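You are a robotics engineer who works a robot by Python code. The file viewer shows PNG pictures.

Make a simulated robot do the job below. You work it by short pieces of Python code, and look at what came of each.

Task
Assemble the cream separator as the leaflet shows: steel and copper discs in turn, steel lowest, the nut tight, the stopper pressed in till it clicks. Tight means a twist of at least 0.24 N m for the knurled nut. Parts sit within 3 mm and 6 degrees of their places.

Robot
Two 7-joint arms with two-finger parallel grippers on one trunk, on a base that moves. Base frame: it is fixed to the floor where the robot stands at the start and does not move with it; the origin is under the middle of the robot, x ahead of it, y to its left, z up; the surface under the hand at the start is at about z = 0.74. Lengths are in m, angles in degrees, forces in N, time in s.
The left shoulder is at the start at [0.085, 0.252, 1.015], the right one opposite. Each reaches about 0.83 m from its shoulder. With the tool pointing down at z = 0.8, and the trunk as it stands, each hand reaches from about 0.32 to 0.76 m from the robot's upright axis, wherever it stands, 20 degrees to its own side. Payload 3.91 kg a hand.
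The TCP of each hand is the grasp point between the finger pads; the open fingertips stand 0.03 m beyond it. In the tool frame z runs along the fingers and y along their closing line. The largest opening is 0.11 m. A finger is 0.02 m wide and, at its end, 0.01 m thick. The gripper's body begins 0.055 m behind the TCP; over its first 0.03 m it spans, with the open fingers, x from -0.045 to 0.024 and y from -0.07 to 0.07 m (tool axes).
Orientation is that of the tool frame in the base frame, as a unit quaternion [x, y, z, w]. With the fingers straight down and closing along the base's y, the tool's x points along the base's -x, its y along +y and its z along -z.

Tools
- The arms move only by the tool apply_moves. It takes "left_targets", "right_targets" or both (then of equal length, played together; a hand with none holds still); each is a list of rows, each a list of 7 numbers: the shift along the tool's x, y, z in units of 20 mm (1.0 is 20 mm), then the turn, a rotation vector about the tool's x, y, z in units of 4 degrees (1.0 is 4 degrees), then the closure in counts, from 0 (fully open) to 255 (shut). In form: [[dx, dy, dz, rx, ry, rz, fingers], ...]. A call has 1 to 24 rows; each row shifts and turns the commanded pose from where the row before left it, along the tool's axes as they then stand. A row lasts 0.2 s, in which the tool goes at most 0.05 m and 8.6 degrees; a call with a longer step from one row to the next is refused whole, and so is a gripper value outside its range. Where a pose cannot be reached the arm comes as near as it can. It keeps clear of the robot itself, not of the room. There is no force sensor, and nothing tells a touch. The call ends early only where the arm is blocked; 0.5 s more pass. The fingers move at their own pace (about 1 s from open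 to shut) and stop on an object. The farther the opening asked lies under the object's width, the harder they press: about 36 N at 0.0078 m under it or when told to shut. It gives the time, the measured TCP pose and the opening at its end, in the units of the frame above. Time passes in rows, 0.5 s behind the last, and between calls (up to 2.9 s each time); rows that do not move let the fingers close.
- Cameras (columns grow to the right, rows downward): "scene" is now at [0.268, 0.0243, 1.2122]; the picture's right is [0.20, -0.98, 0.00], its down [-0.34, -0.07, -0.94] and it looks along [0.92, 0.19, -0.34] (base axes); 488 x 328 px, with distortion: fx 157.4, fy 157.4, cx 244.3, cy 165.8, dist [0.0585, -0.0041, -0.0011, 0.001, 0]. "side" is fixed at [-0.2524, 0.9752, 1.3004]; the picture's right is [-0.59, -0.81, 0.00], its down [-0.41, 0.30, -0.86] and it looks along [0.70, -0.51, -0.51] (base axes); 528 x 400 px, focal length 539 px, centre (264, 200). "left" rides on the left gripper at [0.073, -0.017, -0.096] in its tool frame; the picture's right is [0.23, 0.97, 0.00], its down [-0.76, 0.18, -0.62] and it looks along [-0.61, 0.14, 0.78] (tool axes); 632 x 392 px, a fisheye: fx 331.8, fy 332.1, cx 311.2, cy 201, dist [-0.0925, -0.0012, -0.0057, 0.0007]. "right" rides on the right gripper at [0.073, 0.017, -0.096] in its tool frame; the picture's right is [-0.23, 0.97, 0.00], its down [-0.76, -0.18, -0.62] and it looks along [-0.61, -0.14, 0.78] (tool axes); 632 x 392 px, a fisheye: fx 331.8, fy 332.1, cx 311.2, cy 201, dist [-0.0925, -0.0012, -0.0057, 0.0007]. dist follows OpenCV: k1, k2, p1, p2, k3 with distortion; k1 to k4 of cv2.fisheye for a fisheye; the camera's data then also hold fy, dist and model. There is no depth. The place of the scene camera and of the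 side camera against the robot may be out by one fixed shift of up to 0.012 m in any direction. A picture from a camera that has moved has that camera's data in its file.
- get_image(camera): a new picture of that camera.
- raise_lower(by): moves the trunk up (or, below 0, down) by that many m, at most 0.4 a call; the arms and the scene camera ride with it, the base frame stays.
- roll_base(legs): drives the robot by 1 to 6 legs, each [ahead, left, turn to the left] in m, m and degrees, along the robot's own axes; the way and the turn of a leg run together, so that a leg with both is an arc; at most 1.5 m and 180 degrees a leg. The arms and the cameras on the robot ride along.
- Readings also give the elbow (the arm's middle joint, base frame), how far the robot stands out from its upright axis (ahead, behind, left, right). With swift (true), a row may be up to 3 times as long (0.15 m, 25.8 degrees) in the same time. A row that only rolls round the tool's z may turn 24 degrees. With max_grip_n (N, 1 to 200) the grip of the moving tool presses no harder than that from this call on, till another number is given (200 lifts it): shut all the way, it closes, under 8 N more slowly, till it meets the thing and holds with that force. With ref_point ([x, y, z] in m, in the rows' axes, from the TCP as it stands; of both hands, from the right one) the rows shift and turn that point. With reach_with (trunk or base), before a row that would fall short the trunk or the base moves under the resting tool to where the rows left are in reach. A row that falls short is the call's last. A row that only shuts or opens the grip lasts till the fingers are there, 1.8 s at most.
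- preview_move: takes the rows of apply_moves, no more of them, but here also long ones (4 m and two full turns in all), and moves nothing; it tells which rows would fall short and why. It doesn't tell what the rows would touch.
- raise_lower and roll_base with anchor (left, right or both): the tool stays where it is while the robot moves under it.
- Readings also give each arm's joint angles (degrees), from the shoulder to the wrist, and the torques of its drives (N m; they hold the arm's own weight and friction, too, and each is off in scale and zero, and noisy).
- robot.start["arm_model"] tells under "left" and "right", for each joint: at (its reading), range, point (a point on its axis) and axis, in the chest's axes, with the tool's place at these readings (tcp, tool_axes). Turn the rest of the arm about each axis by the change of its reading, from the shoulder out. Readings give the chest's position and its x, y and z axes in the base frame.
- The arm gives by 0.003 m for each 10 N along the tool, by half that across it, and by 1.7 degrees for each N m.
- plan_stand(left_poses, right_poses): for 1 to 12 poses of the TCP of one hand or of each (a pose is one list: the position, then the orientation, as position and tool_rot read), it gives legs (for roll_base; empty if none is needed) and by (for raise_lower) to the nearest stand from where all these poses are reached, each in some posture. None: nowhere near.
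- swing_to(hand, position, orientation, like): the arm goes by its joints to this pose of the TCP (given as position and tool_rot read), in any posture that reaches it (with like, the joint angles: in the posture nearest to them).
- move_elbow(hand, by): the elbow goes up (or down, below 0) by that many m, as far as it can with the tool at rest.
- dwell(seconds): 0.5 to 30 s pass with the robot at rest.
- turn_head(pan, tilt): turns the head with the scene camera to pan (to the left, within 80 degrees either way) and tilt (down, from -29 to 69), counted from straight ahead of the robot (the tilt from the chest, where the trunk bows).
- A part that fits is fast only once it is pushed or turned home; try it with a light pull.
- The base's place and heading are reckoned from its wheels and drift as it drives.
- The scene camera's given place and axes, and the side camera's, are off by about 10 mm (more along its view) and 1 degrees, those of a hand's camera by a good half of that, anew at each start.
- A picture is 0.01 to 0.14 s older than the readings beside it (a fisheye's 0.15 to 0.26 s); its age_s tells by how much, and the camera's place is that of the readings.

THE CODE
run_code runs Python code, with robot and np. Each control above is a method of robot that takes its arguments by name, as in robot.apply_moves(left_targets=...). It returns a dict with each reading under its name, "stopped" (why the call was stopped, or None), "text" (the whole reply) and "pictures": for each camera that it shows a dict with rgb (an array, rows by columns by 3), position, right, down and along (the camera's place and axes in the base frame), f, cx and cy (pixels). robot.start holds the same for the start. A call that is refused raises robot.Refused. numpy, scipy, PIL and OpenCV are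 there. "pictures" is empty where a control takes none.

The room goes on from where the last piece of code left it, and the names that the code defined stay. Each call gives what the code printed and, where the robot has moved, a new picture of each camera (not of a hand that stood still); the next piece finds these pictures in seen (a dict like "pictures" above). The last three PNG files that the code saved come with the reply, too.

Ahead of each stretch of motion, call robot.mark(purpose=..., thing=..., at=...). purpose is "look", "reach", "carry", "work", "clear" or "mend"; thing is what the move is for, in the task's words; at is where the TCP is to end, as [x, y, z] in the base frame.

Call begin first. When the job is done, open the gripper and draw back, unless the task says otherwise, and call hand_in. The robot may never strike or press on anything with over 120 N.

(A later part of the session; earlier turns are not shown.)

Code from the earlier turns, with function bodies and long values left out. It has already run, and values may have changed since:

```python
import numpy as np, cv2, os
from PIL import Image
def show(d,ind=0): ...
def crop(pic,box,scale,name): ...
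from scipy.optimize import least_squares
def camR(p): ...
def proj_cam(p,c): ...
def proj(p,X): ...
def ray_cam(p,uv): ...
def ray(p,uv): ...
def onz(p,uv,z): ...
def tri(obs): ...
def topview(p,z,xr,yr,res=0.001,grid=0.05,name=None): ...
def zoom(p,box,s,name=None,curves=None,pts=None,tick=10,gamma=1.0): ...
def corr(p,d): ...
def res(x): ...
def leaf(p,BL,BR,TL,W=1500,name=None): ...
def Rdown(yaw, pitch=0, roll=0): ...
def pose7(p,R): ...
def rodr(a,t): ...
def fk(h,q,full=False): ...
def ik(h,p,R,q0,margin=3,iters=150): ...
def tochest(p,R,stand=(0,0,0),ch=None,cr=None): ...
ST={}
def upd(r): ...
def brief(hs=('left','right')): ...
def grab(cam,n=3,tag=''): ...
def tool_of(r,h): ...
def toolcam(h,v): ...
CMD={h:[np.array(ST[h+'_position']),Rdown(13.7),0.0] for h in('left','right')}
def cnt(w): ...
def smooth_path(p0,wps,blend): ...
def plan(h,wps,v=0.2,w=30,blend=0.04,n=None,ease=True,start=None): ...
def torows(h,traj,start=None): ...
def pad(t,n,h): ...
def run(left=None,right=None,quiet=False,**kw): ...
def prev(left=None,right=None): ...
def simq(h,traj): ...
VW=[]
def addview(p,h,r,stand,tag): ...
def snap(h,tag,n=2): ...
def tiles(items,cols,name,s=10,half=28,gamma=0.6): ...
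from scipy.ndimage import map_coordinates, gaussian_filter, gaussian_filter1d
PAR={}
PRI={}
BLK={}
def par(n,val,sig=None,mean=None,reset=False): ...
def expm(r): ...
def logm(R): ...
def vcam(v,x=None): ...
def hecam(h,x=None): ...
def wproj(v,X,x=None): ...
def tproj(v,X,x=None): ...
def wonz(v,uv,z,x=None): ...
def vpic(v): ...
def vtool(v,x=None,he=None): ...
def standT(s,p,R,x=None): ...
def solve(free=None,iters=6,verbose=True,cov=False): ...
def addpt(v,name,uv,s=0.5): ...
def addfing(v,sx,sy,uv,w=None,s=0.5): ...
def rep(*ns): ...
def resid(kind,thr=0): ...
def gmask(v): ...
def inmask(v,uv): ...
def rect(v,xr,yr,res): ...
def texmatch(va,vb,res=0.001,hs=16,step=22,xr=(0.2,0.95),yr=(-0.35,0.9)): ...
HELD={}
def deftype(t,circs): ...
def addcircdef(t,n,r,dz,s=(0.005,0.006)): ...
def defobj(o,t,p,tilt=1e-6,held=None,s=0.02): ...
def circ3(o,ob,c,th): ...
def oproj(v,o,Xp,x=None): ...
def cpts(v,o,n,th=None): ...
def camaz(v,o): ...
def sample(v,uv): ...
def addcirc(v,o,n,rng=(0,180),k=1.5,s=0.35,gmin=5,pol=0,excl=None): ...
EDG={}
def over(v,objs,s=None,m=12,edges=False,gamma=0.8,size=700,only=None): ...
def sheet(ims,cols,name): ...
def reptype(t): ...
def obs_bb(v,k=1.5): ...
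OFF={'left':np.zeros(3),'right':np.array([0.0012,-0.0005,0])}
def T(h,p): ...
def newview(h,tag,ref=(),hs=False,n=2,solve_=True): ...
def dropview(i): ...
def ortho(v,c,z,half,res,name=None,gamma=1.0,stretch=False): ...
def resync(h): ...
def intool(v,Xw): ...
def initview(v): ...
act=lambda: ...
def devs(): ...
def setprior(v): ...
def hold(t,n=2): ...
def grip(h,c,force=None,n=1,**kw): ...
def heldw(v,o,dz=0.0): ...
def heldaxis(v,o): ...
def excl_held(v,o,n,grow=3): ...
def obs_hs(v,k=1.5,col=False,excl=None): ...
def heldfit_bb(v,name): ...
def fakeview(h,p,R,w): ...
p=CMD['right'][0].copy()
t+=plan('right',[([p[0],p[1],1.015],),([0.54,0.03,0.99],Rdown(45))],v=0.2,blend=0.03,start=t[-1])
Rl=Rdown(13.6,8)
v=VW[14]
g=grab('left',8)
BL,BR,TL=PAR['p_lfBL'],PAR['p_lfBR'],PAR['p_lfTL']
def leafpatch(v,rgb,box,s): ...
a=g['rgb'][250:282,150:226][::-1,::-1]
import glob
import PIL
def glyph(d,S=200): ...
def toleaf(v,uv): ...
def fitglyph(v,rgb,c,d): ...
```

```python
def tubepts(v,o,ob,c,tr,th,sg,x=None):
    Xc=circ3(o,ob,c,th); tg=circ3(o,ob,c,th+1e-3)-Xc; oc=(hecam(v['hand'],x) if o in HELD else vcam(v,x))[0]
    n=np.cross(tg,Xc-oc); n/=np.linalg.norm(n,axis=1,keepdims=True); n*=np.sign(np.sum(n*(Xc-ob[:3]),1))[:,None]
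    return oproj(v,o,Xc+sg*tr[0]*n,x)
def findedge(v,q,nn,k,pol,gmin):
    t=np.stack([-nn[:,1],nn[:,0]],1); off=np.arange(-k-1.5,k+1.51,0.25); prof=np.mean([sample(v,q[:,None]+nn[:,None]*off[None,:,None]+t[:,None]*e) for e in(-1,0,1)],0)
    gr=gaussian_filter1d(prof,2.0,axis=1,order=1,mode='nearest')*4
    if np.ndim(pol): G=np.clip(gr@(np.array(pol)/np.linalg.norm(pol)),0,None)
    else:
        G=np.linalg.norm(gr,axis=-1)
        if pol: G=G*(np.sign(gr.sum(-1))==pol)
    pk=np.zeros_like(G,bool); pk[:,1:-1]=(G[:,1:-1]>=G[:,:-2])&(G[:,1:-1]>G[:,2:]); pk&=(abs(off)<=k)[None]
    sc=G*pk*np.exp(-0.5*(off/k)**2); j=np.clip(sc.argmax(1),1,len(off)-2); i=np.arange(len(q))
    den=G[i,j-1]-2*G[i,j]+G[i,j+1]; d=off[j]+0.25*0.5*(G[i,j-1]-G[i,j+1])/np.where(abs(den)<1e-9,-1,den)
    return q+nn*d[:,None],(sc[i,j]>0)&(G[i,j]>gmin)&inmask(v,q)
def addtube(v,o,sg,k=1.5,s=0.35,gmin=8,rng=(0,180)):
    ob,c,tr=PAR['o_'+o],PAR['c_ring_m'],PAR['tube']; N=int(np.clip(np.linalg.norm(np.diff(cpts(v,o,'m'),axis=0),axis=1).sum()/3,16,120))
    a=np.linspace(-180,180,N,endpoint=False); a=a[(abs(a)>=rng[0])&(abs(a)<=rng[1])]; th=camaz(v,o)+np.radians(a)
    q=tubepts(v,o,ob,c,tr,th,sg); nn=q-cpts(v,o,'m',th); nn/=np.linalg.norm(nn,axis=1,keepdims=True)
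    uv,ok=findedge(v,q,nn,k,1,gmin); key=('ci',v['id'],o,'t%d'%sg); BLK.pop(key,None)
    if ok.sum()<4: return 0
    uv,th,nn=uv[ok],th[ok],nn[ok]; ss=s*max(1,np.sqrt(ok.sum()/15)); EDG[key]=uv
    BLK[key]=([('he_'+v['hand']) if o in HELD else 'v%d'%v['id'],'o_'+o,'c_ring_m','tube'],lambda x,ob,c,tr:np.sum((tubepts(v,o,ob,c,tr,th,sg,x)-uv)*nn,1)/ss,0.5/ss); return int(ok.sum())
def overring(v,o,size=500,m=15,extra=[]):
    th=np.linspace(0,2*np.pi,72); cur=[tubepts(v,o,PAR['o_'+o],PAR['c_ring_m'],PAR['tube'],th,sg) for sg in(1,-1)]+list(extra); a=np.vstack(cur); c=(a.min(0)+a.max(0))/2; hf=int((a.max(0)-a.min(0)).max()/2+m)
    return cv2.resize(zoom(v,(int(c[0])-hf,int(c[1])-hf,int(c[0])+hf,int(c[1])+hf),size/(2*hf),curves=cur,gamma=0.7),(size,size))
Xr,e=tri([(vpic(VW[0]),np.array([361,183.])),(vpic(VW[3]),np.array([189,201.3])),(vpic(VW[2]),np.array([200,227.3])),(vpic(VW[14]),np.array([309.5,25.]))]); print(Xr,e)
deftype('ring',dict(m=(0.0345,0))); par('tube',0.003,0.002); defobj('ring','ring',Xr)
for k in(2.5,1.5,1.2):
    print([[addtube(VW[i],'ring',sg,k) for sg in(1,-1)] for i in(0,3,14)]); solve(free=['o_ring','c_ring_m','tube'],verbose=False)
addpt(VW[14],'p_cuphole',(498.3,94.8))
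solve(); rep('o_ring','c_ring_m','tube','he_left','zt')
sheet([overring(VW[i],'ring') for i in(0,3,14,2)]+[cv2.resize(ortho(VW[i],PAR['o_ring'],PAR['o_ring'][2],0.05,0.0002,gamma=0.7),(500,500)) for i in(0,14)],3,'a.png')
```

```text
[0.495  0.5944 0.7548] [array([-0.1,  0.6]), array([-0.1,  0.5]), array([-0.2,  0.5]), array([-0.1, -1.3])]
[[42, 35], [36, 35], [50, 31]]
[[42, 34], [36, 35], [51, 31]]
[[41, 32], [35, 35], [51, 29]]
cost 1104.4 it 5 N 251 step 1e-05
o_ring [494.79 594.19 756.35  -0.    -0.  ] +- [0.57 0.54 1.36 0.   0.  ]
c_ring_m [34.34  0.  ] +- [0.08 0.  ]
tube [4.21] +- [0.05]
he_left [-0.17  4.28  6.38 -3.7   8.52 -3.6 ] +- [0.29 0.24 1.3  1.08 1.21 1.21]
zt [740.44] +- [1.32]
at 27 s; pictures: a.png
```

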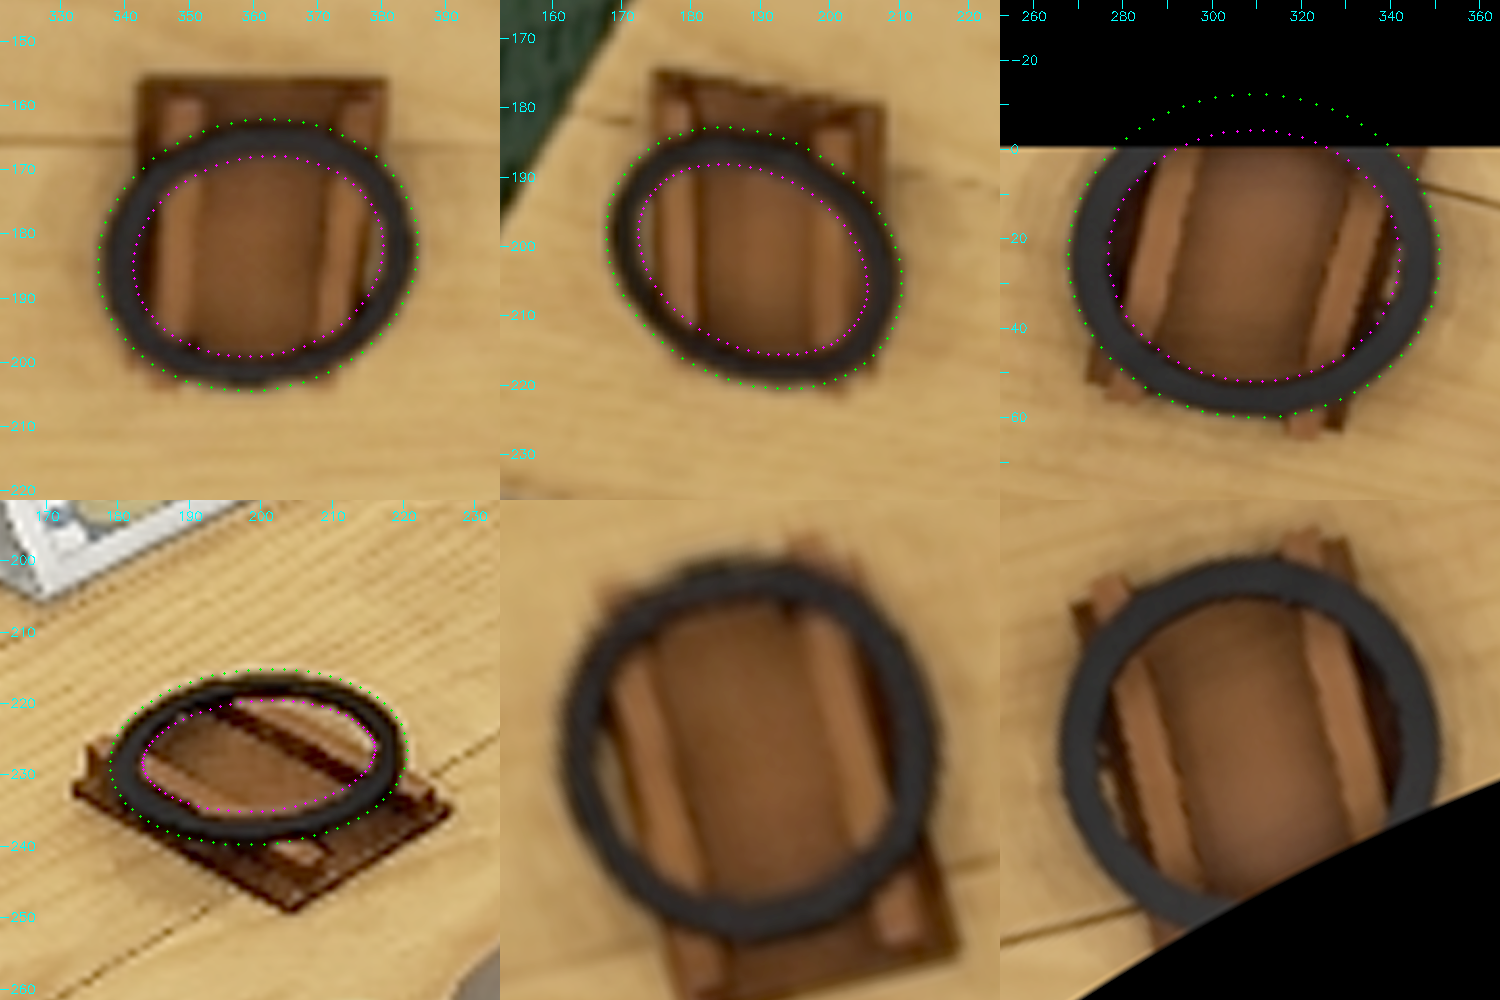

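```python
def sideortho(v,x,yr,zr,res,name=None):
    ys,zs=np.meshgrid(np.arange(yr[0],yr[1],res),np.arange(zr[0],zr[1],res)); uv=tproj(v,np.stack([np.full_like(ys,x),ys,zs],-1)).astype(np.float32)
    im=cv2.remap(v['rgb'],uv[...,0],uv[...,1],cv2.INTER_CUBIC); im=(255*(im/255.)**0.6).astype(np.uint8)
    for y in np.arange(np.ceil(yr[0]/0.005)*0.005,yr[1],0.005):
        c=int((y-yr[0])/res); cv2.line(im,(c,0),(c,im.shape[0]),(0,255,255),1); cv2.putText(im,'%d'%round(y*1000),(c+2,12),0,0.4,(255,255,0),1)
    for z in np.arange(np.ceil(zr[0]/0.01)*0.01,zr[1],0.01):
        r_=int((z-zr[0])/res); cv2.line(im,(0,r_),(im.shape[1],r_),(0,255,255),1); cv2.putText(im,'%d'%round(z*1000),(2,r_-2),0,0.4,(255,255,0),1)
    return im
sheet([sideortho(VW[3],0.00965,(-0.08,-0.05),(-0.045,0.035),0.0001),sideortho(VW[14],0.00965,(0.05,0.08),(-0.045,0.035),0.0001)[:,:300],sideortho(VW[4],0.00965,(0.05,0.08),(-0.045,0.035),0.0001)[:,:300]],3,'a.png')
```

```text
at 27 s; pictures: a.png
```

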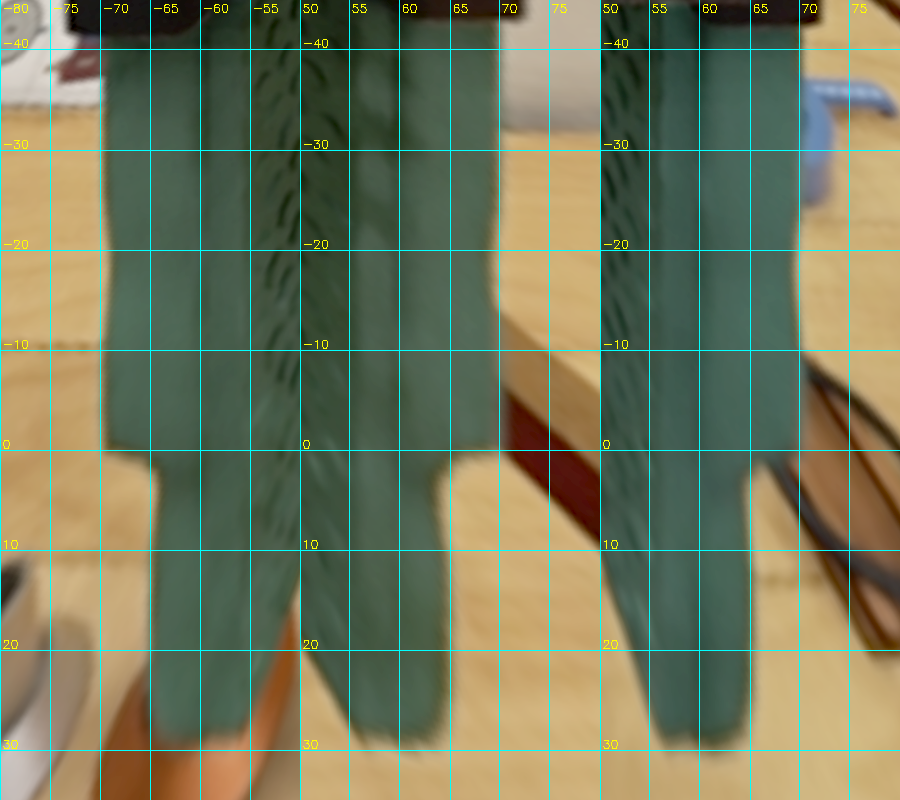

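```python
OFF['left']=np.array([0.0003,0,0]); TIP=PAR['fing'][1]
g=PAR['o_ring'][:3]+[0,0,TIP-0.0035]
robot.mark(purpose='reach',thing='rubber ring',at=list(map(float,g)))
r=run(left=hold(plan('left',[(T('left',g+[0,0,0.09]),Rdown(13.6),cnt(0.1)),(T('left',g+[0,0,0.025]),),(T('left',g),)],v=[0.18,0.15,0.06],blend=0.01)))
v=newview('left','L3',(0,3,14))
for k in(3,1.5): print([addtube(v,'ring',sg,k) for sg in(1,-1)]); solve(free=['v%d'%v['id'],'o_ring'],verbose=False)
solve(); print(vtool(v)[0],intool(v,PAR['o_ring'][:3])); rep('c_ring_m','tube','o_ring','he_left')
sheet([overring(v,'ring',800,40)],1,'a.png')
```

```text
left cmd [0.4945 0.5942 0.7823] read-cmd mm [ 1.1 -0.2  1.1] rot [-0.01  0.11 -0.05] w 0.1003 
    q [92.3, 40.8, -75.6, 70.6, 73.2, -81.8, 28.7] tau [19.04, 3.44, 7.28, 2.32, 0.06, -0.09, 0.01]
t 28.9 rows 11 chest [0.0409, 0.1485, 1.1424]
view 16 L3
matches [17, 8, 10] tool [0.4941 0.5935 0.783 ] true-cmd mm [-0.3 -0.7  0.8] rot [-0.03  0.08  0.07]
[116, 37]
[116, 37]
cost 1136.2 it 2 N 257 step 6e-06
[0.4944 0.5936 0.7829] [-0.0008  0.0005  0.0265]
c_ring_m [34.36  0.  ] +- [0.07 0.  ]
tube [4.22] +- [0.03]
o_ring [494.96 594.32 756.46  -0.     0.  ] +- [0.5  0.47 1.33 0.   0.  ]
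he_left [-0.12  4.31  6.4  -3.46  8.28 -3.61] +- [0.29 0.21 1.3  0.92 1.09 1.13]
at 29 s; pictures: scene, left, side, a.png
```

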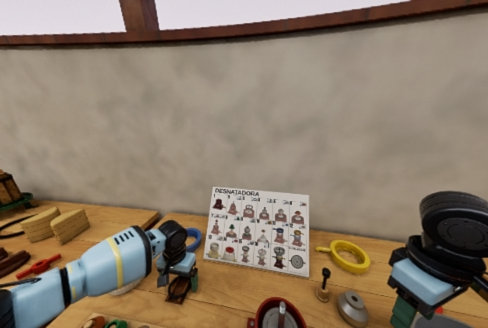

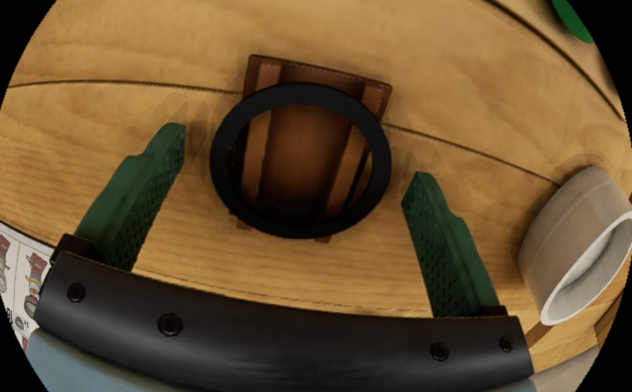

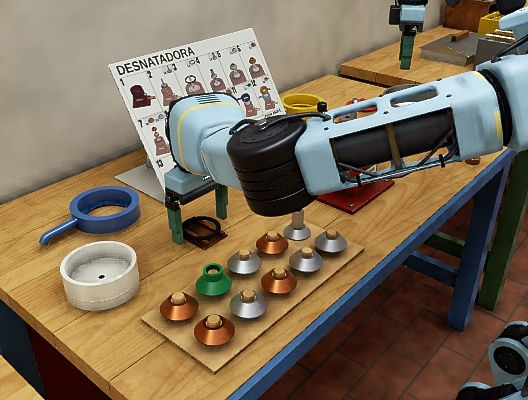

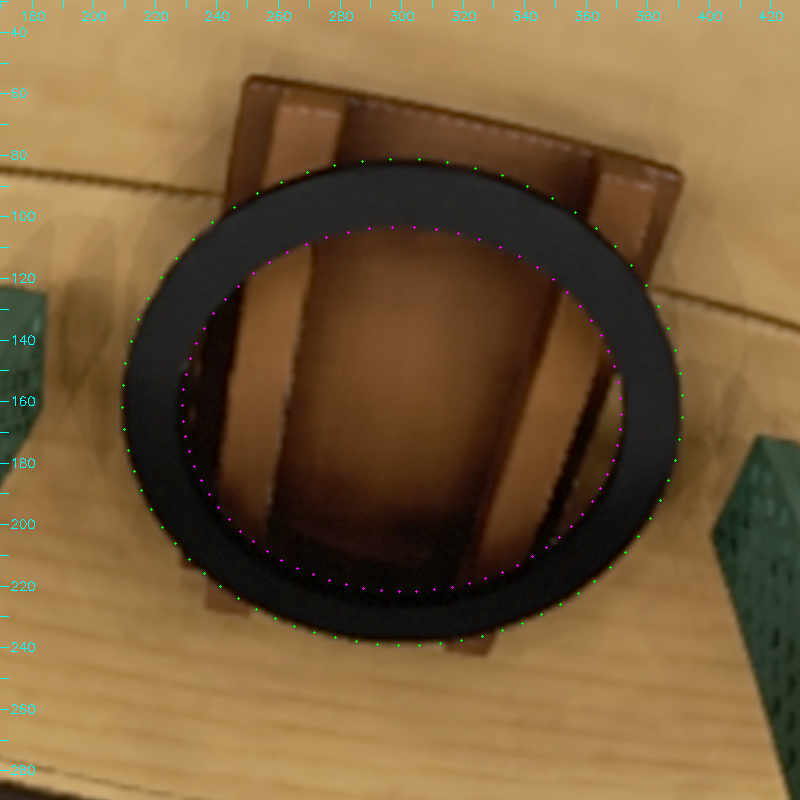

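```python
def corr_in_tool(v,Xw,want):
    p,R=vtool(v); return R@(intool(v,Xw)-np.asarray(want))
d=corr_in_tool(v,PAR['o_ring'][:3],[0,0,0.0258]); print(d)
p=CMD['left'][0]+d
robot.mark(purpose='carry',thing='rubber ring',at=[0.4677,0.248,0.894])
r=run(left=[(p,CMD['left'][1],CMD['left'][2])]*2+[(p,CMD['left'][1],255.)],max_grip_n=12)
def transfer(h,end,zs,R=None,c=None,v=(0.2,0.23,0.12),blend=0.035,slow=0.0,start=None):
    p=(start or CMD[h])[0]; R0=(start or CMD[h])[1]; end=np.asarray(end,float)
    w=[([p[0],p[1],zs],R0),([end[0],end[1],zs],R,c)]; vs=list(v[:2]); bl=[blend,blend]
    if slow: w+=[(end+[0,0,slow],),(end,)]; vs+=[v[2],0.05]; bl+=[0.002]
    else: w+=[(end,)]; vs+=[v[2]]
    return plan(h,w,v=vs,blend=bl,start=start)
hx,hy=PAR['o_hs'][:2]
if 0.07<ST['left_grip_width']<0.08:
    t=hold(transfer('left',T('left',[hx,hy,0.912]),1.02,v=(0.22,0.24,0.14))); prev(left=t)
    r=run(left=t)
    v=newview('left','L4',(0,3,4,11,12),hs=True)
    defobj('ringh','ring',[0,0,0.0258],tilt=0.02,held='left',s=0.003)
    sheet([overring(v,'ringh',900,30,extra=[cpts(v,'hs','ri'),cpts(v,'hs','ro')])],1,'a.png')
```

```text
[ 0.0006  0.0007 -0.0007]
left cmd [0.4951 0.5949 0.7816] read-cmd mm [-0.2 -0.1 -0.6] rot [-0.01  0.11 -0.05] w 0.0762 
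    q [92.2, 40.6, -75.5, 70.2, 73.1, -81.7, 28.4] tau [18.91, 2.36, 7.41, 1.93, 0.03, -0.07, 0.02]
t 31.3 rows 3 chest [0.0409, 0.1485, 1.1424]
left 19 every row is in reach
left cmd [0.4674 0.2481 0.912 ] read-cmd mm [ 2.1  0.4 -1.3] rot [-0.01  0.11 -0.05] w 0.0762 
    q [109.6, 12.0, -86.0, 90.6, 82.8, -92.5, 78.2] tau [19.5, -0.27, 8.44, 1.5, 0.11, -0.06, -0.02]
t 35.2 rows 19 chest [0.0409, 0.1485, 1.1425]
view 17 L4
matches [16, 2, 16, 55, 55, [51, 85]] tool [0.4686 0.2482 0.9115] true-cmd mm [ 1.1  0.1 -0.5] rot [-0.02  0.08  0.01]
at 35 s; pictures: scene, left, side, a.png
```

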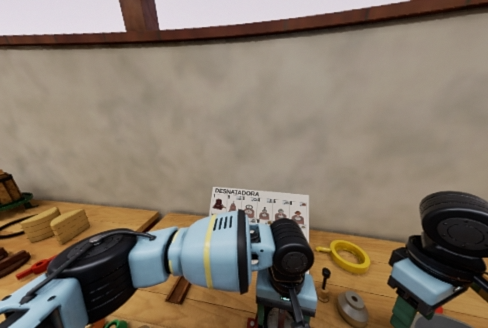

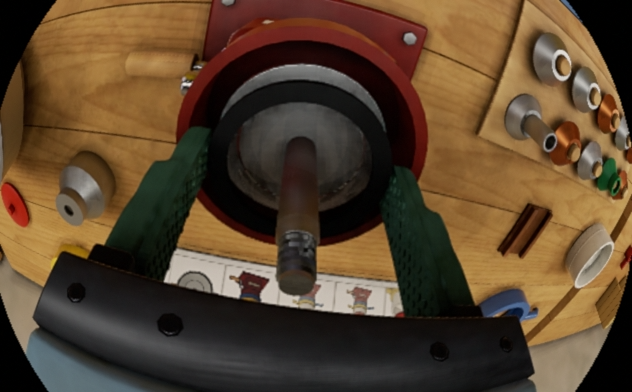

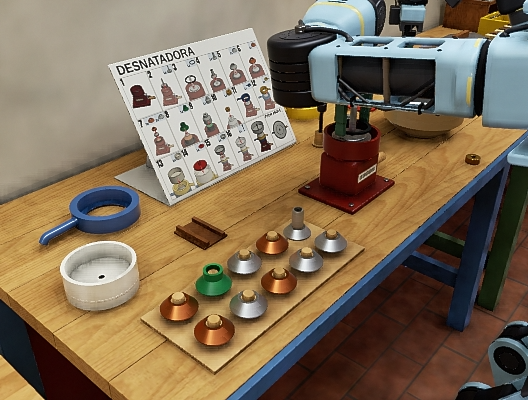

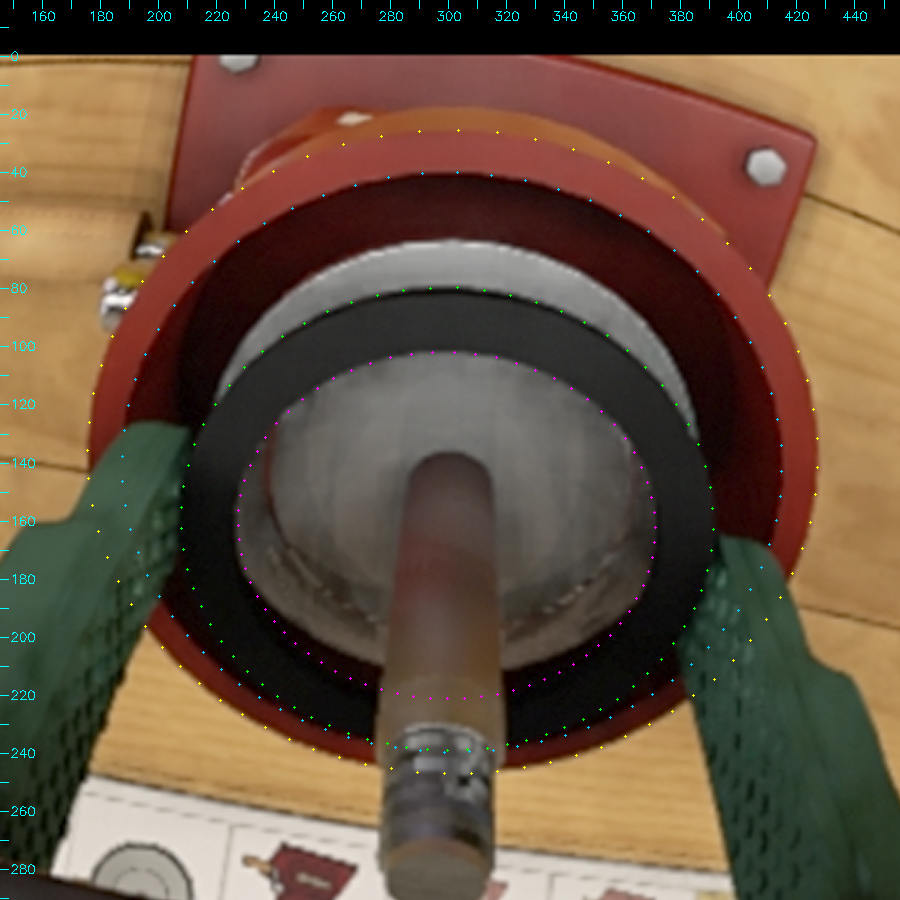

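```python
v=VW[17]; addpt(v,'p_boltFL',(409.5,38))
PRI['o_ringh']=(np.array([0,0,0.0258,0,0]),np.array([0.003,0.003,0.0006,0.02,0.02]))
for k in(2,1.3): print(addtube(v,'ringh',1,k,rng=(0,60)),addtube(v,'ringh',-1,k,rng=(0,105))); solve(free=['o_ringh'],verbose=False)
zs_=PAR['o_bb2'][2]+(vtool(VW[13])[0][2]-vtool(VW[10])[0][2]); defobj('bbs','bb',np.r_[PAR['o_hs'][:2],zs_],s=0.002)
for k in(2,1.3):
    print(addcirc(v,'bbs','ro',(0,55),k,pol=(0,-1,-1)),addcirc(VW[15],'bbs','ro',(60,170),k,pol=(0,-1,-1))); solve(free=['o_bbs'],verbose=False)
ex=lambda q: (abs(q[:,0]-298)<25)&(q[:,1]>150)|(q[:,1]>170)
print(addcirc(v,'hs','ri',(0,180),1.3,pol=(1,0.1,0.05),gmin=3,excl=ex),addcirc(v,'hs','ro',(60,180),1.3,pol=(0.3,1,0.3),excl=lambda q:(abs(q[:,0]-298)<25)))
solve(); rep('o_hs','o_bbs','o_ringh','he_left'); print(zs_,'ring-hs',(heldw(v,'ringh')-PAR['o_hs'][:3])*1000,'ring-bbs',(heldw(v,'ringh')-PAR['o_bbs'][:3])*1000,heldaxis(v,'ringh'))
sheet([over(v,['bbs'],size=750),over(VW[15],['bbs','hs'],size=750)],2,'a.png')
print('stud top',intool(v,PAR['o_bbs'][:3]+[0,0,0.079]))
```

```text
38 66
38 66
37 40
37 40
55 48
cost 1262.8 it 5 N 273 step 1.3e-05
o_hs [467.73 248.16 874.35  -0.     0.  ] +- [0.36 0.28 0.64 0.   0.  ]
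o_bbs [467.68 248.2  866.3   -0.    -0.  ] +- [0.36 0.3  0.66 0.   0.  ]
o_ringh [ 0.32 -0.06 25.66  7.48 -4.29] +- [ 0.31  0.15  0.53  5.81 10.56]
he_left [-0.09  4.31  7.1  -3.5   8.   -3.49] +- [0.27 0.2  0.59 0.8  0.92 1.07]
0.8658952907655157 ring-hs [ 0.5502 -0.0605 11.4209] ring-bbs [ 0.5992 -0.0979 19.4703] [-0.0042  0.0066  1.    ]
stud top [ 0.001   0.0002 -0.0339]
at 35 s; pictures: a.png
```

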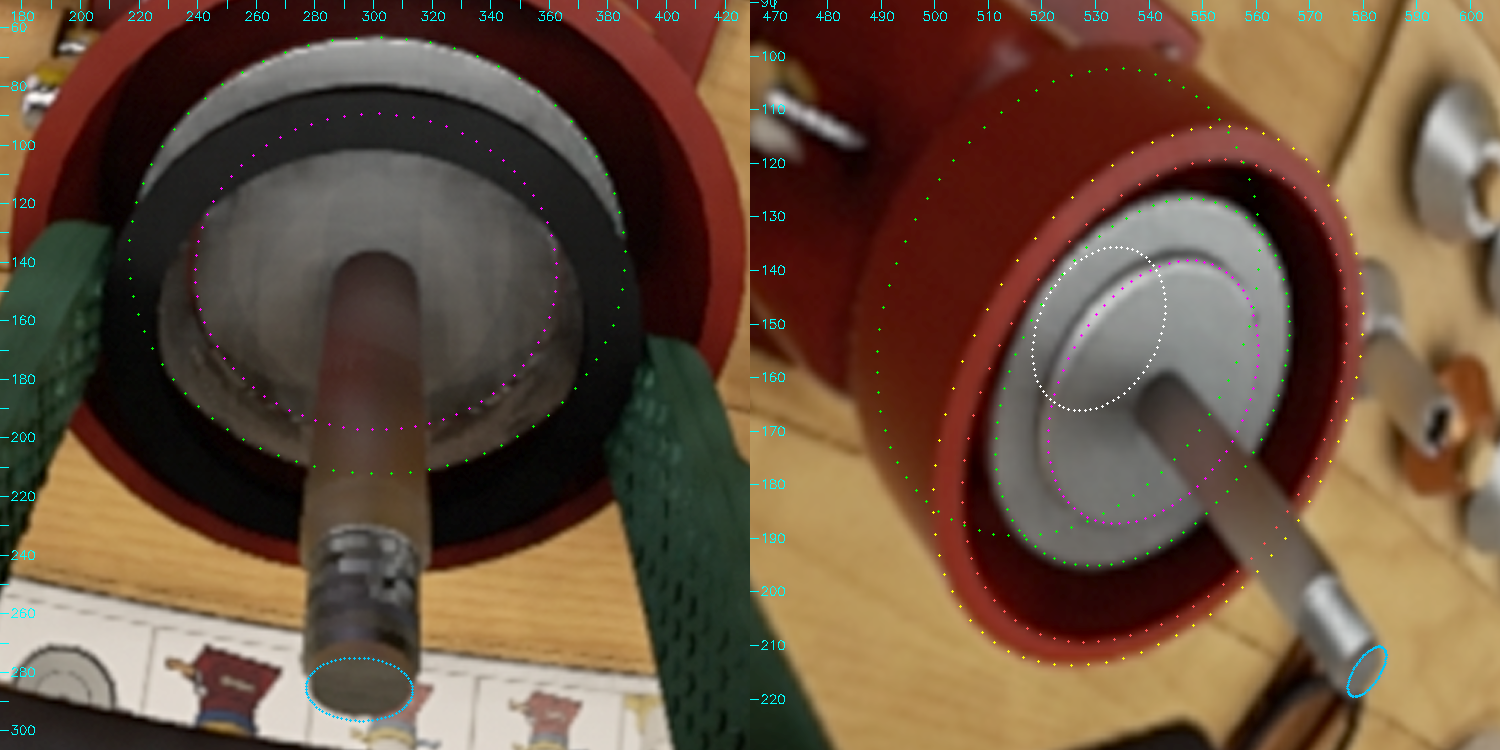

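```python
p=CMD['left'][0]+[-0.0006,0.0001,-0.0153]
t=hold(plan('left',[(p,)],v=0.025),1); t+=[(p,CMD['left'][1],cnt(0.0805))]
r=run(left=hold(t,2))
v=newview('left','L5',(17,12),hs=False)
print(addcirc(v,'hs','ri',(0,120),2,pol=(1,0.1,0.05),gmin=3),addcirc(v,'hs','ro',(60,180),2,pol=(0.3,1,0.3),excl=lambda q:(abs(q[:,0]-298)<25))); solve(free=['v%d'%v['id']],verbose=False)
defobj('rings','ring',PAR['o_bbs'][:3]+[0,0,0.0025],tilt=0.02,s=0.003)
for k in(3,1.5): print(addtube(v,'rings',-1,k,rng=(0,150)),addtube(v,'rings',1,k,rng=(0,60),gmin=4)); solve(free=['o_rings'],verbose=False)
print(vtool(v)[0],(PAR['o_rings']-PAR['o_bbs'])*1000); sheet([overring(v,'rings',900,30,extra=[cpts(v,'hs','ri'),cpts(v,'bbs','ri')])],1,'a.png')
```

```text
left cmd [0.4668 0.2482 0.8967] read-cmd mm [ 0.5  0.1 -0.4] rot [-0.01  0.11 -0.05] w 0.0805 
    q [108.2, 12.0, -86.8, 90.5, 81.4, -91.4, 78.1] tau [19.19, -0.98, 8.21, 1.3, 0.09, -0.01, -0.02]
t 37.1 rows 9 chest [0.0409, 0.1485, 1.1425]
view 18 L5
matches [49, 46] tool [0.4677 0.2484 0.8961] true-cmd mm [ 0.8  0.2 -0.6] rot [-0.05  0.04 -0.01]
53 47
78 41
62 41
[0.4678 0.2482 0.8959] [  0.025    0.0328   1.26     7.8018 -18.7364]
at 37 s; pictures: scene, left, side, a.png
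```

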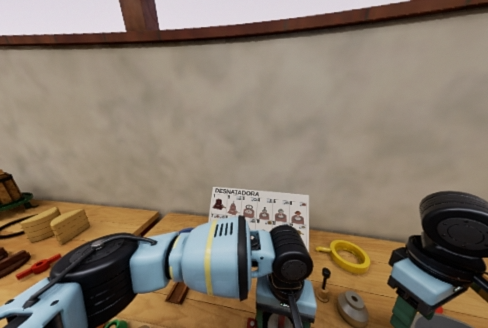

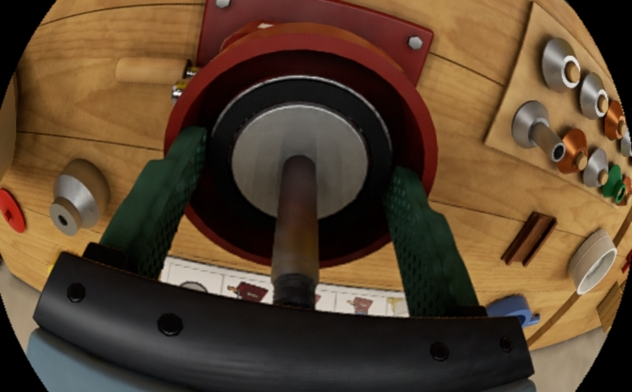

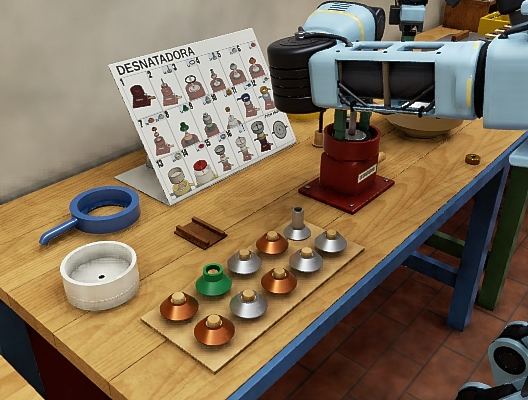

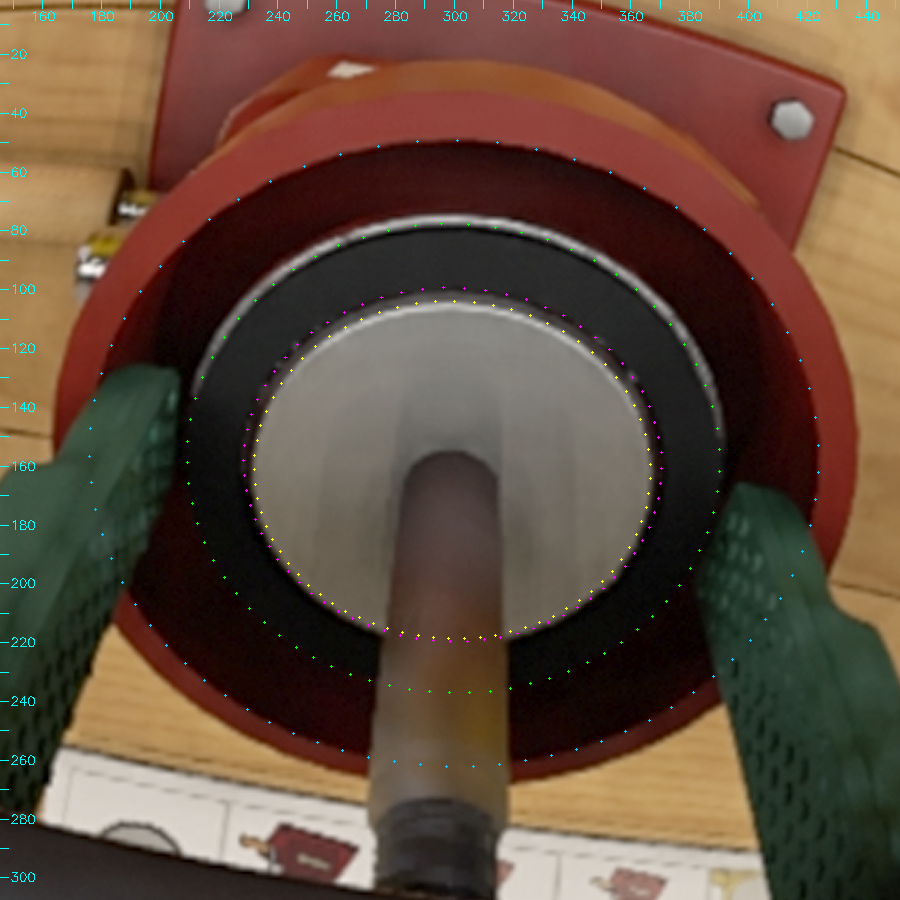

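```python
for k in [k for k in BLK if k[0]=='ci' and k[2]=='rings']: del BLK[k]
rep(*['p_'+n for n in('distr','F1','F2','F3','F4','F5','B2','B3','B5','brdFR','brdFL')])
PEG={n:PAR['p_'+n][:2].copy() for n in('F1','F2','F3','F4','F5','B2','B3','B5')}; PEG['B4']=(PEG['B3']+PEG['B5'])/2
deftype('dc',dict(ro=(0.029,0),to=(0.016,0.014),ti=(0.0115,0.014)))
for n in PEG:
    if n!='B4': defobj(n,'dc',np.r_[PEG[n],0.758],s=0.005)
deftype('ds',dict(ro=(0.026,0),to=(0.010,0.052),ti=(0.0078,0.052))); defobj('ds','ds',np.r_[PAR['p_distr'][:2],0.746],s=0.005)
deftype('gr',dict(ro=(0.029,0),to=(0.016,0.032),ti=(0.0115,0.032))); defobj('B4','gr',np.r_[PEG['B4'],0.758],s=0.005)
sheet([over(VW[i],[o],size=375,m=8) for o in('F1','ds','B4') for i in(0,3,18,2)],4,'a.png')
```

```text
p_distr [387.33 448.88 799.09] +- [0.66 0.56 0.98]
p_F1 [313.88 431.34 781.71] +- [0.74 0.66 1.37]
p_F2 [296.33 501.55 781.88] +- [0.72 0.61 1.32]
p_F3 [279.04 572.07 781.24] +- [0.71 0.62 1.25]
p_F4 [262.13 642.3  780.39] +- [0.73 0.68 1.22]
p_F5 [244.85 712.96 780.75] +- [0.77 0.76 1.23]
p_B2 [369.87 519.67 780.59] +- [0.9  0.67 1.43]
p_B3 [352.09 590.41 780.8 ] +- [0.83 0.63 1.28]
p_B5 [317.69 730.79 780.76] +- [0.86 0.79 1.25]
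p_brdFR [281.97 377.32 743.74] +- [1.42 1.45 2.87]
p_brdFL [189.57 746.58 744.46] +- [1.62 1.37 2.07]
at 37 s; pictures: a.png
```

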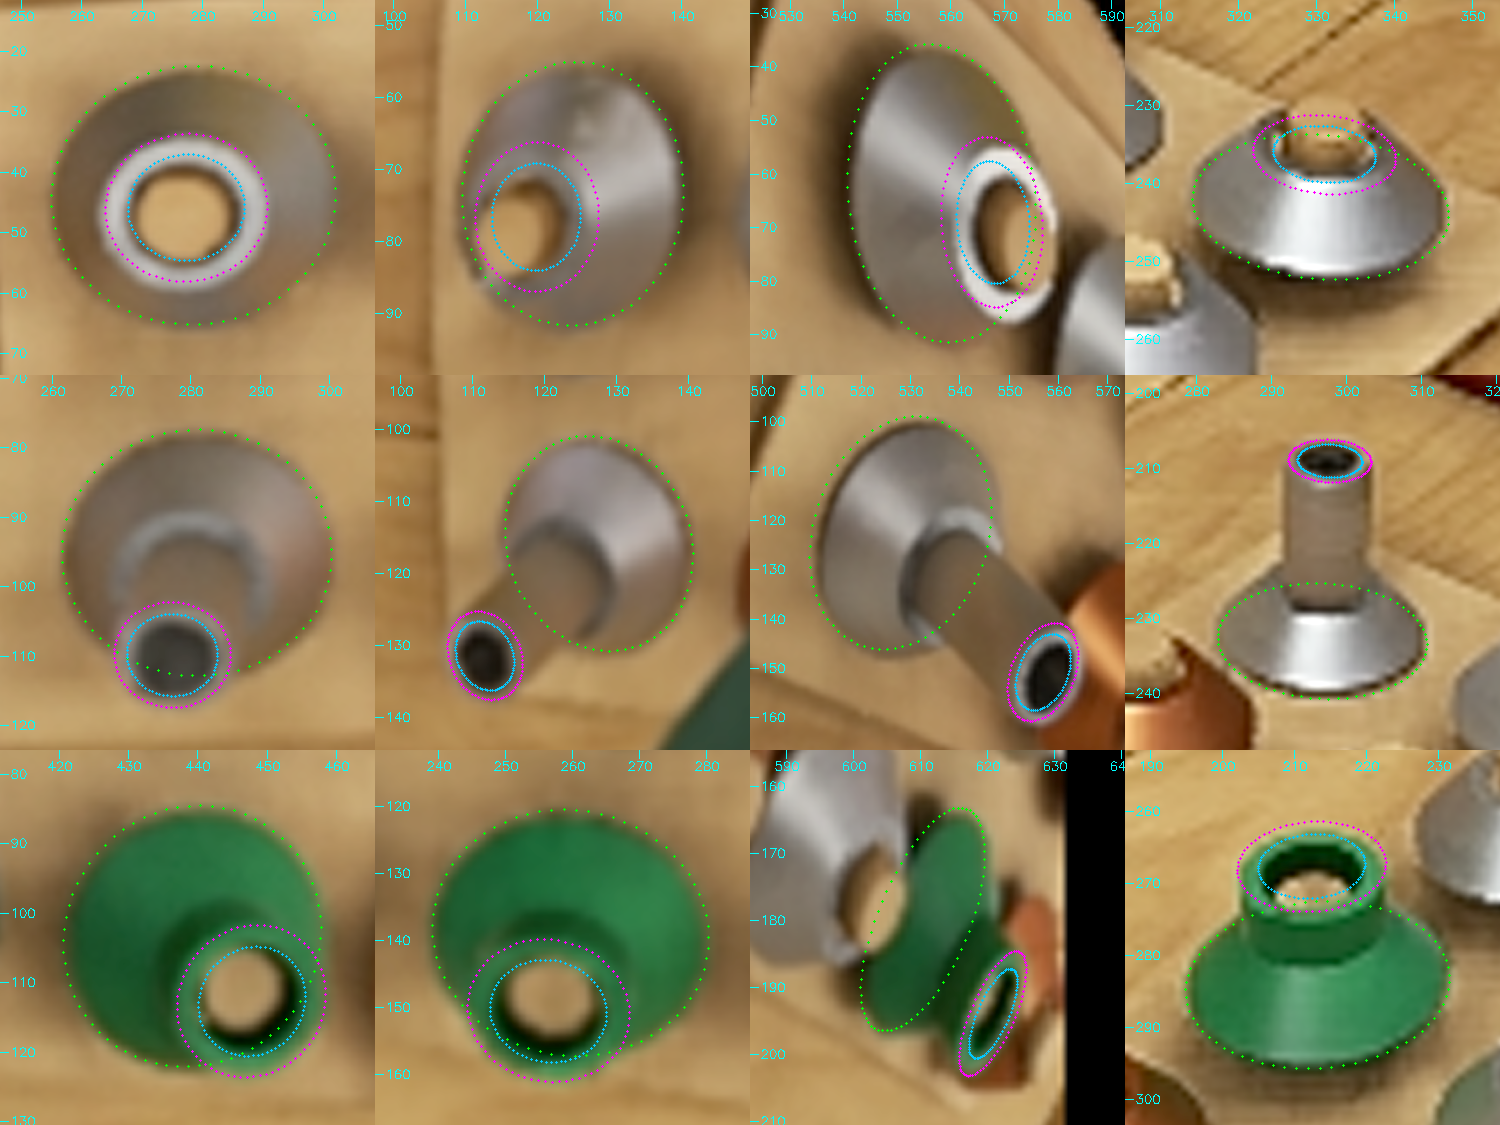

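```python
deftype('dc',dict(ro=(0.0285,0),to=(0.0155,0.019),ti=(0.011,0.019)))
deftype('ds',dict(ro=(0.025,0),to=(0.0098,0.052),ti=(0.0072,0.052))); defobj('ds','ds',np.r_[PAR['p_distr'][:2],0.747],s=0.005)
deftype('gr',dict(ro=(0.0285,0),to=(0.015,0.030),ti=(0.011,0.030)))
STEEL=['F1','F2','F4','B3']; COPPER=['F3','F5','B2','B5']
POL={**{n:(1,0.4,-0.6) for n in STEEL+['ds']},**{n:(0.5,1,0.5) for n in COPPER},'B4':(1,0.4,0.2)}
def obs_disc(v,o,k=1.5,rng=(0,125)):
    n=[addcirc(v,o,'ro',rng,k,pol=POL[o],gmin=3)]
    if o=='ds': n+=[addcirc(v,o,'ti',(0,180),k,pol=1),addcirc(v,o,'to',(110,180),k,pol=(1,0.4,-0.6),gmin=3)]
    if o=='B4': n+=[addcirc(v,o,'ti',(0,180),k,pol=(0,1,0))]
    return n
rack=STEEL+COPPER+['B4','ds']
for n in STEEL+COPPER+['B4']:
    if n!='F1': BLK[('samez',n)]=(['o_F1','o_'+n],lambda a,b:np.array([(a[2]-b[2])/(0.0003)]),None)
fr=['o_'+n for n in rack]+[n for n in PAR if n[:5] in('c_dc_','c_ds_','c_gr_')]
for k in(2,1.3):
    for i in(0,3,4): [obs_disc(VW[i],o,k) for o in rack]
    for i in(17,18,11): [obs_disc(VW[i],o,k,(0,90)) for o in('F1','F2','ds')]
    for i,o in((0,'F1'),(0,'F2'),(0,'F4'),(18,'F1'),(17,'F1')): addcirc(VW[i],o,'to',(0,180),k,pol=-1); addcirc(VW[i],o,'ti',(0,100),k,pol=(0.3,0.6,1))
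    solve(free=fr,verbose=False)
solve(); rep(*fr)
sheet([over(VW[i],[o],size=375,m=8) for o in('F1','ds','B4') for i in(0,3,18,2)],4,'a.png')
```

```text
cost 1556.5 it 4 N 352 step 7e-06
o_F1 [314.39 431.5  758.85   0.    -0.  ] +- [0.36 0.34 0.62 0.   0.  ]
o_F2 [297.03 501.92 758.9    0.    -0.  ] +- [0.39 0.39 0.66 0.   0.  ]
o_F4 [262.17 642.51 758.86   0.    -0.  ] +- [0.47 0.5  0.66 0.   0.  ]
o_B3 [352.38 589.77 758.82   0.    -0.  ] +- [0.45 0.45 0.66 0.   0.  ]
o_F3 [279.77 572.39 758.92  -0.     0.  ] +- [0.44 0.45 0.66 0.   0.  ]
o_F5 [244.96 713.06 758.85   0.     0.  ] +- [0.53 0.58 0.67 0.   0.  ]
o_B2 [370.11 520.02 758.72  -0.    -0.  ] +- [0.41 0.39 0.65 0.   0.  ]
o_B5 [317.68 730.94 758.87   0.     0.  ] +- [0.53 0.58 0.66 0.   0.  ]
o_B4 [334.99 660.4  758.82   0.    -0.  ] +- [0.48 0.5  0.65 0.   0.  ]
o_ds [387.16 449.43 747.53  -0.    -0.  ] +- [0.36 0.34 0.63 0.   0.  ]
c_dc_ro [29.03  0.  ] +- [0.05 0.  ]
c_dc_to [16.14 17.75] +- [0.06 0.23]
c_dc_ti [11.16 17.79] +- [0.08 0.28]
c_ds_ro [26.14  0.  ] +- [0.08 0.  ]
c_ds_to [ 7.55 51.31] +- [0.2  0.33]
c_ds_ti [ 6.86 51.93] +- [0.05 0.2 ]
c_gr_ro [28.74 -0.  ] +- [0.11 0.  ]
c_gr_to [15. 30.] +- [4.99 5.99]
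c_gr_ti [11.44 29.03] +- [0.11 0.37]
at 37 s; pictures: a.png
```

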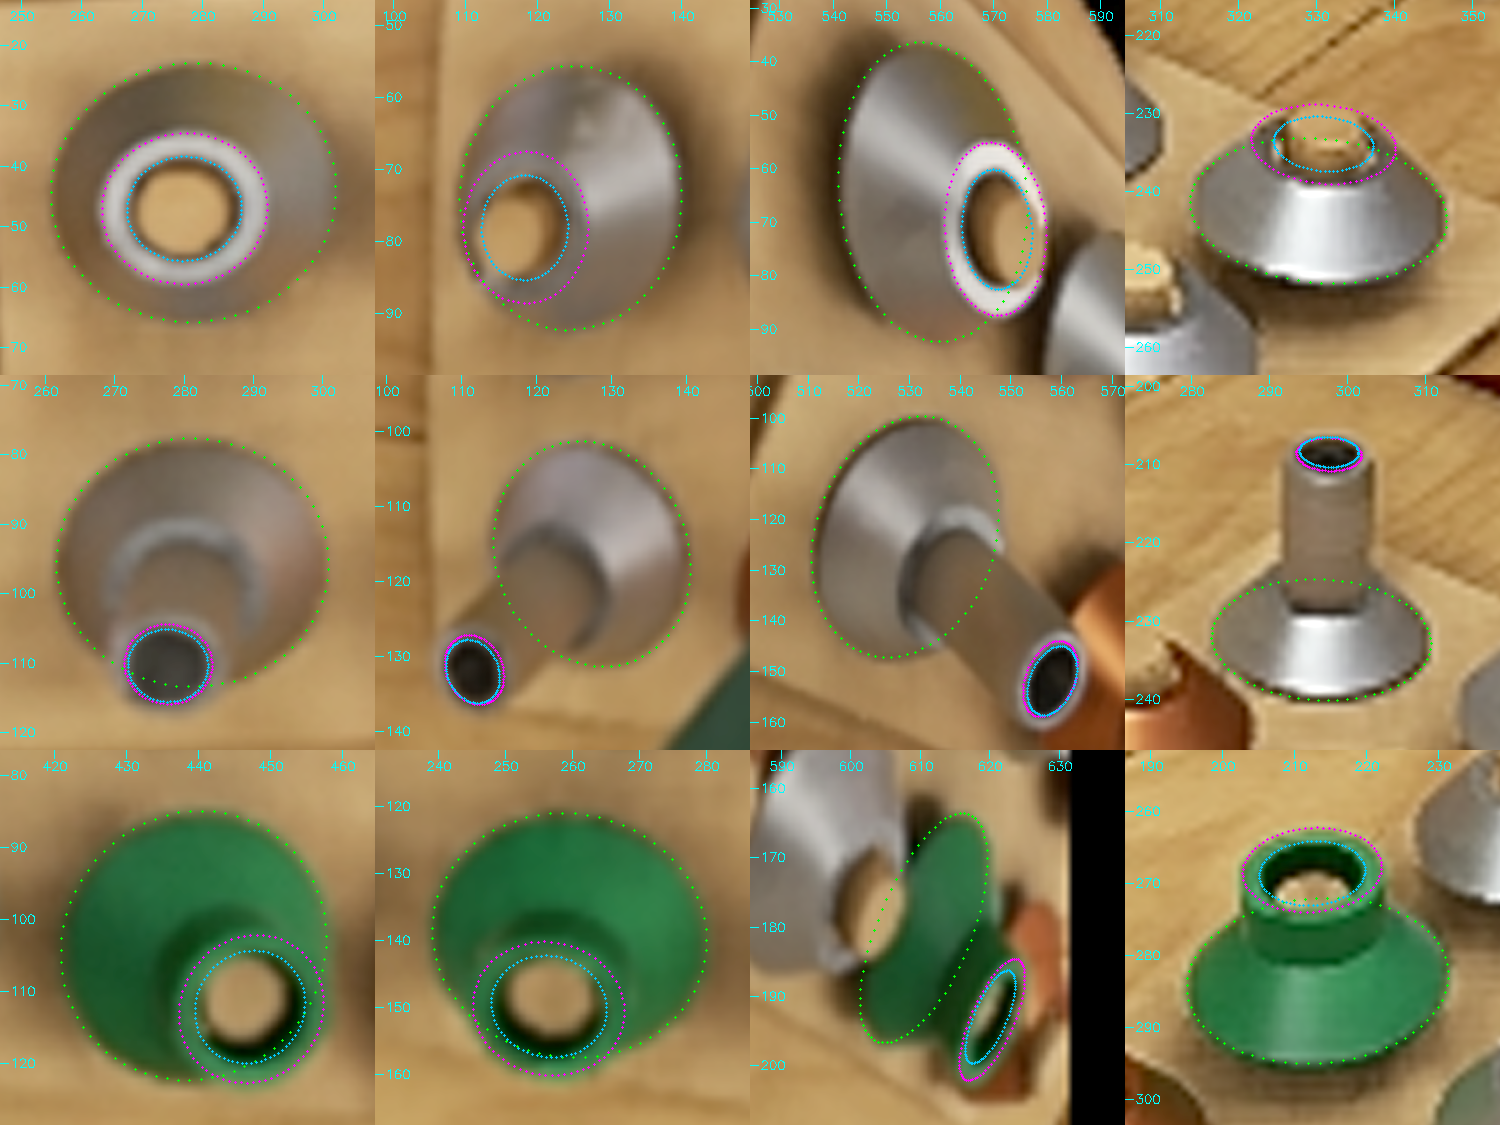

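```python
for k in [k for k in BLK if k[0]=='ci' and k[2]=='ds' and k[3]=='to']: del BLK[k]
addcircdef('ds','to',0.0098,0.052,(0.001,0.001))
YL=-31.4; TIP=PAR['fing'][1]; print(TIP)
g=np.r_[PAR['o_ds'][:2],PAR['o_ds'][2]+0.022+TIP]; p=CMD['left'][0]
robot.mark(purpose='reach',thing='distributor',at=list(map(float,g)))
OFF['left']=np.array([0.0002,-0.0002,0.0003])
t=hold(plan('left',[([p[0],p[1],1.0],),(T('left',[g[0],g[1],0.97]),Rdown(YL),cnt(0.05)),(T('left',g+[0,0,0.04]),),(T('left',g),)],v=[0.16,0.22,0.18,0.08],w=38,blend=[0.025,0.04,0.005]))
prev(left=t); r=run(left=t)
v=newview('left','L6',(0,4,17,18))
for k in(3,1.5):
    print([obs_disc(v,o,k,(0,110)) for o in('ds','F1','F2','B2')]); solve(free=['v%d'%v['id']],verbose=False)
solve(); print(vtool(v)[0],intool(v,PAR['o_ds'][:3])); reptype('ds')
sheet([over(v,['ds'],size=750,m=30),over(v,['F1'],size=750)],2,'a.png')
```

```text
0.030244125202337244
left 18 every row is in reach
left cmd [0.387  0.4496 0.7995] read-cmd mm [-0.3 -1.4 -0.4] rot [-0.11  0.03  0.08] w 0.0504 
    q [95.9, 46.7, -88.5, 110.1, 71.4, -81.8, 19.5] tau [15.37, 2.29, 7.85, 2.8, 0.05, -0.06, 0.05]
t 40.8 rows 18 chest [0.0425, 0.1474, 1.1414]
view 19 L6
matches [30, 21, 7, 5] tool [0.3879 0.4491 0.7997] true-cmd mm [ 0.9 -0.5  0.2] rot [-0.19 -0.05 -0.02]
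[[43, 36, 19], [18], [0], [46]]
[[38, 23, 19], [6], [0], [44]]
cost 1627.6 it 5 N 358 step 4.5e-05
[0.3877 0.4489 0.7997] [0.0009 0.0001 0.0521]
c_ds_ro [26.12 -0.  ] +- [0.07 0.  ]
c_ds_to [ 9.21 52.22] +- [0.23 0.34]
c_ds_ti [ 7.12 51.8 ] +- [0.04 0.18]
at 41 s; pictures: scene, left, side, a.png
```

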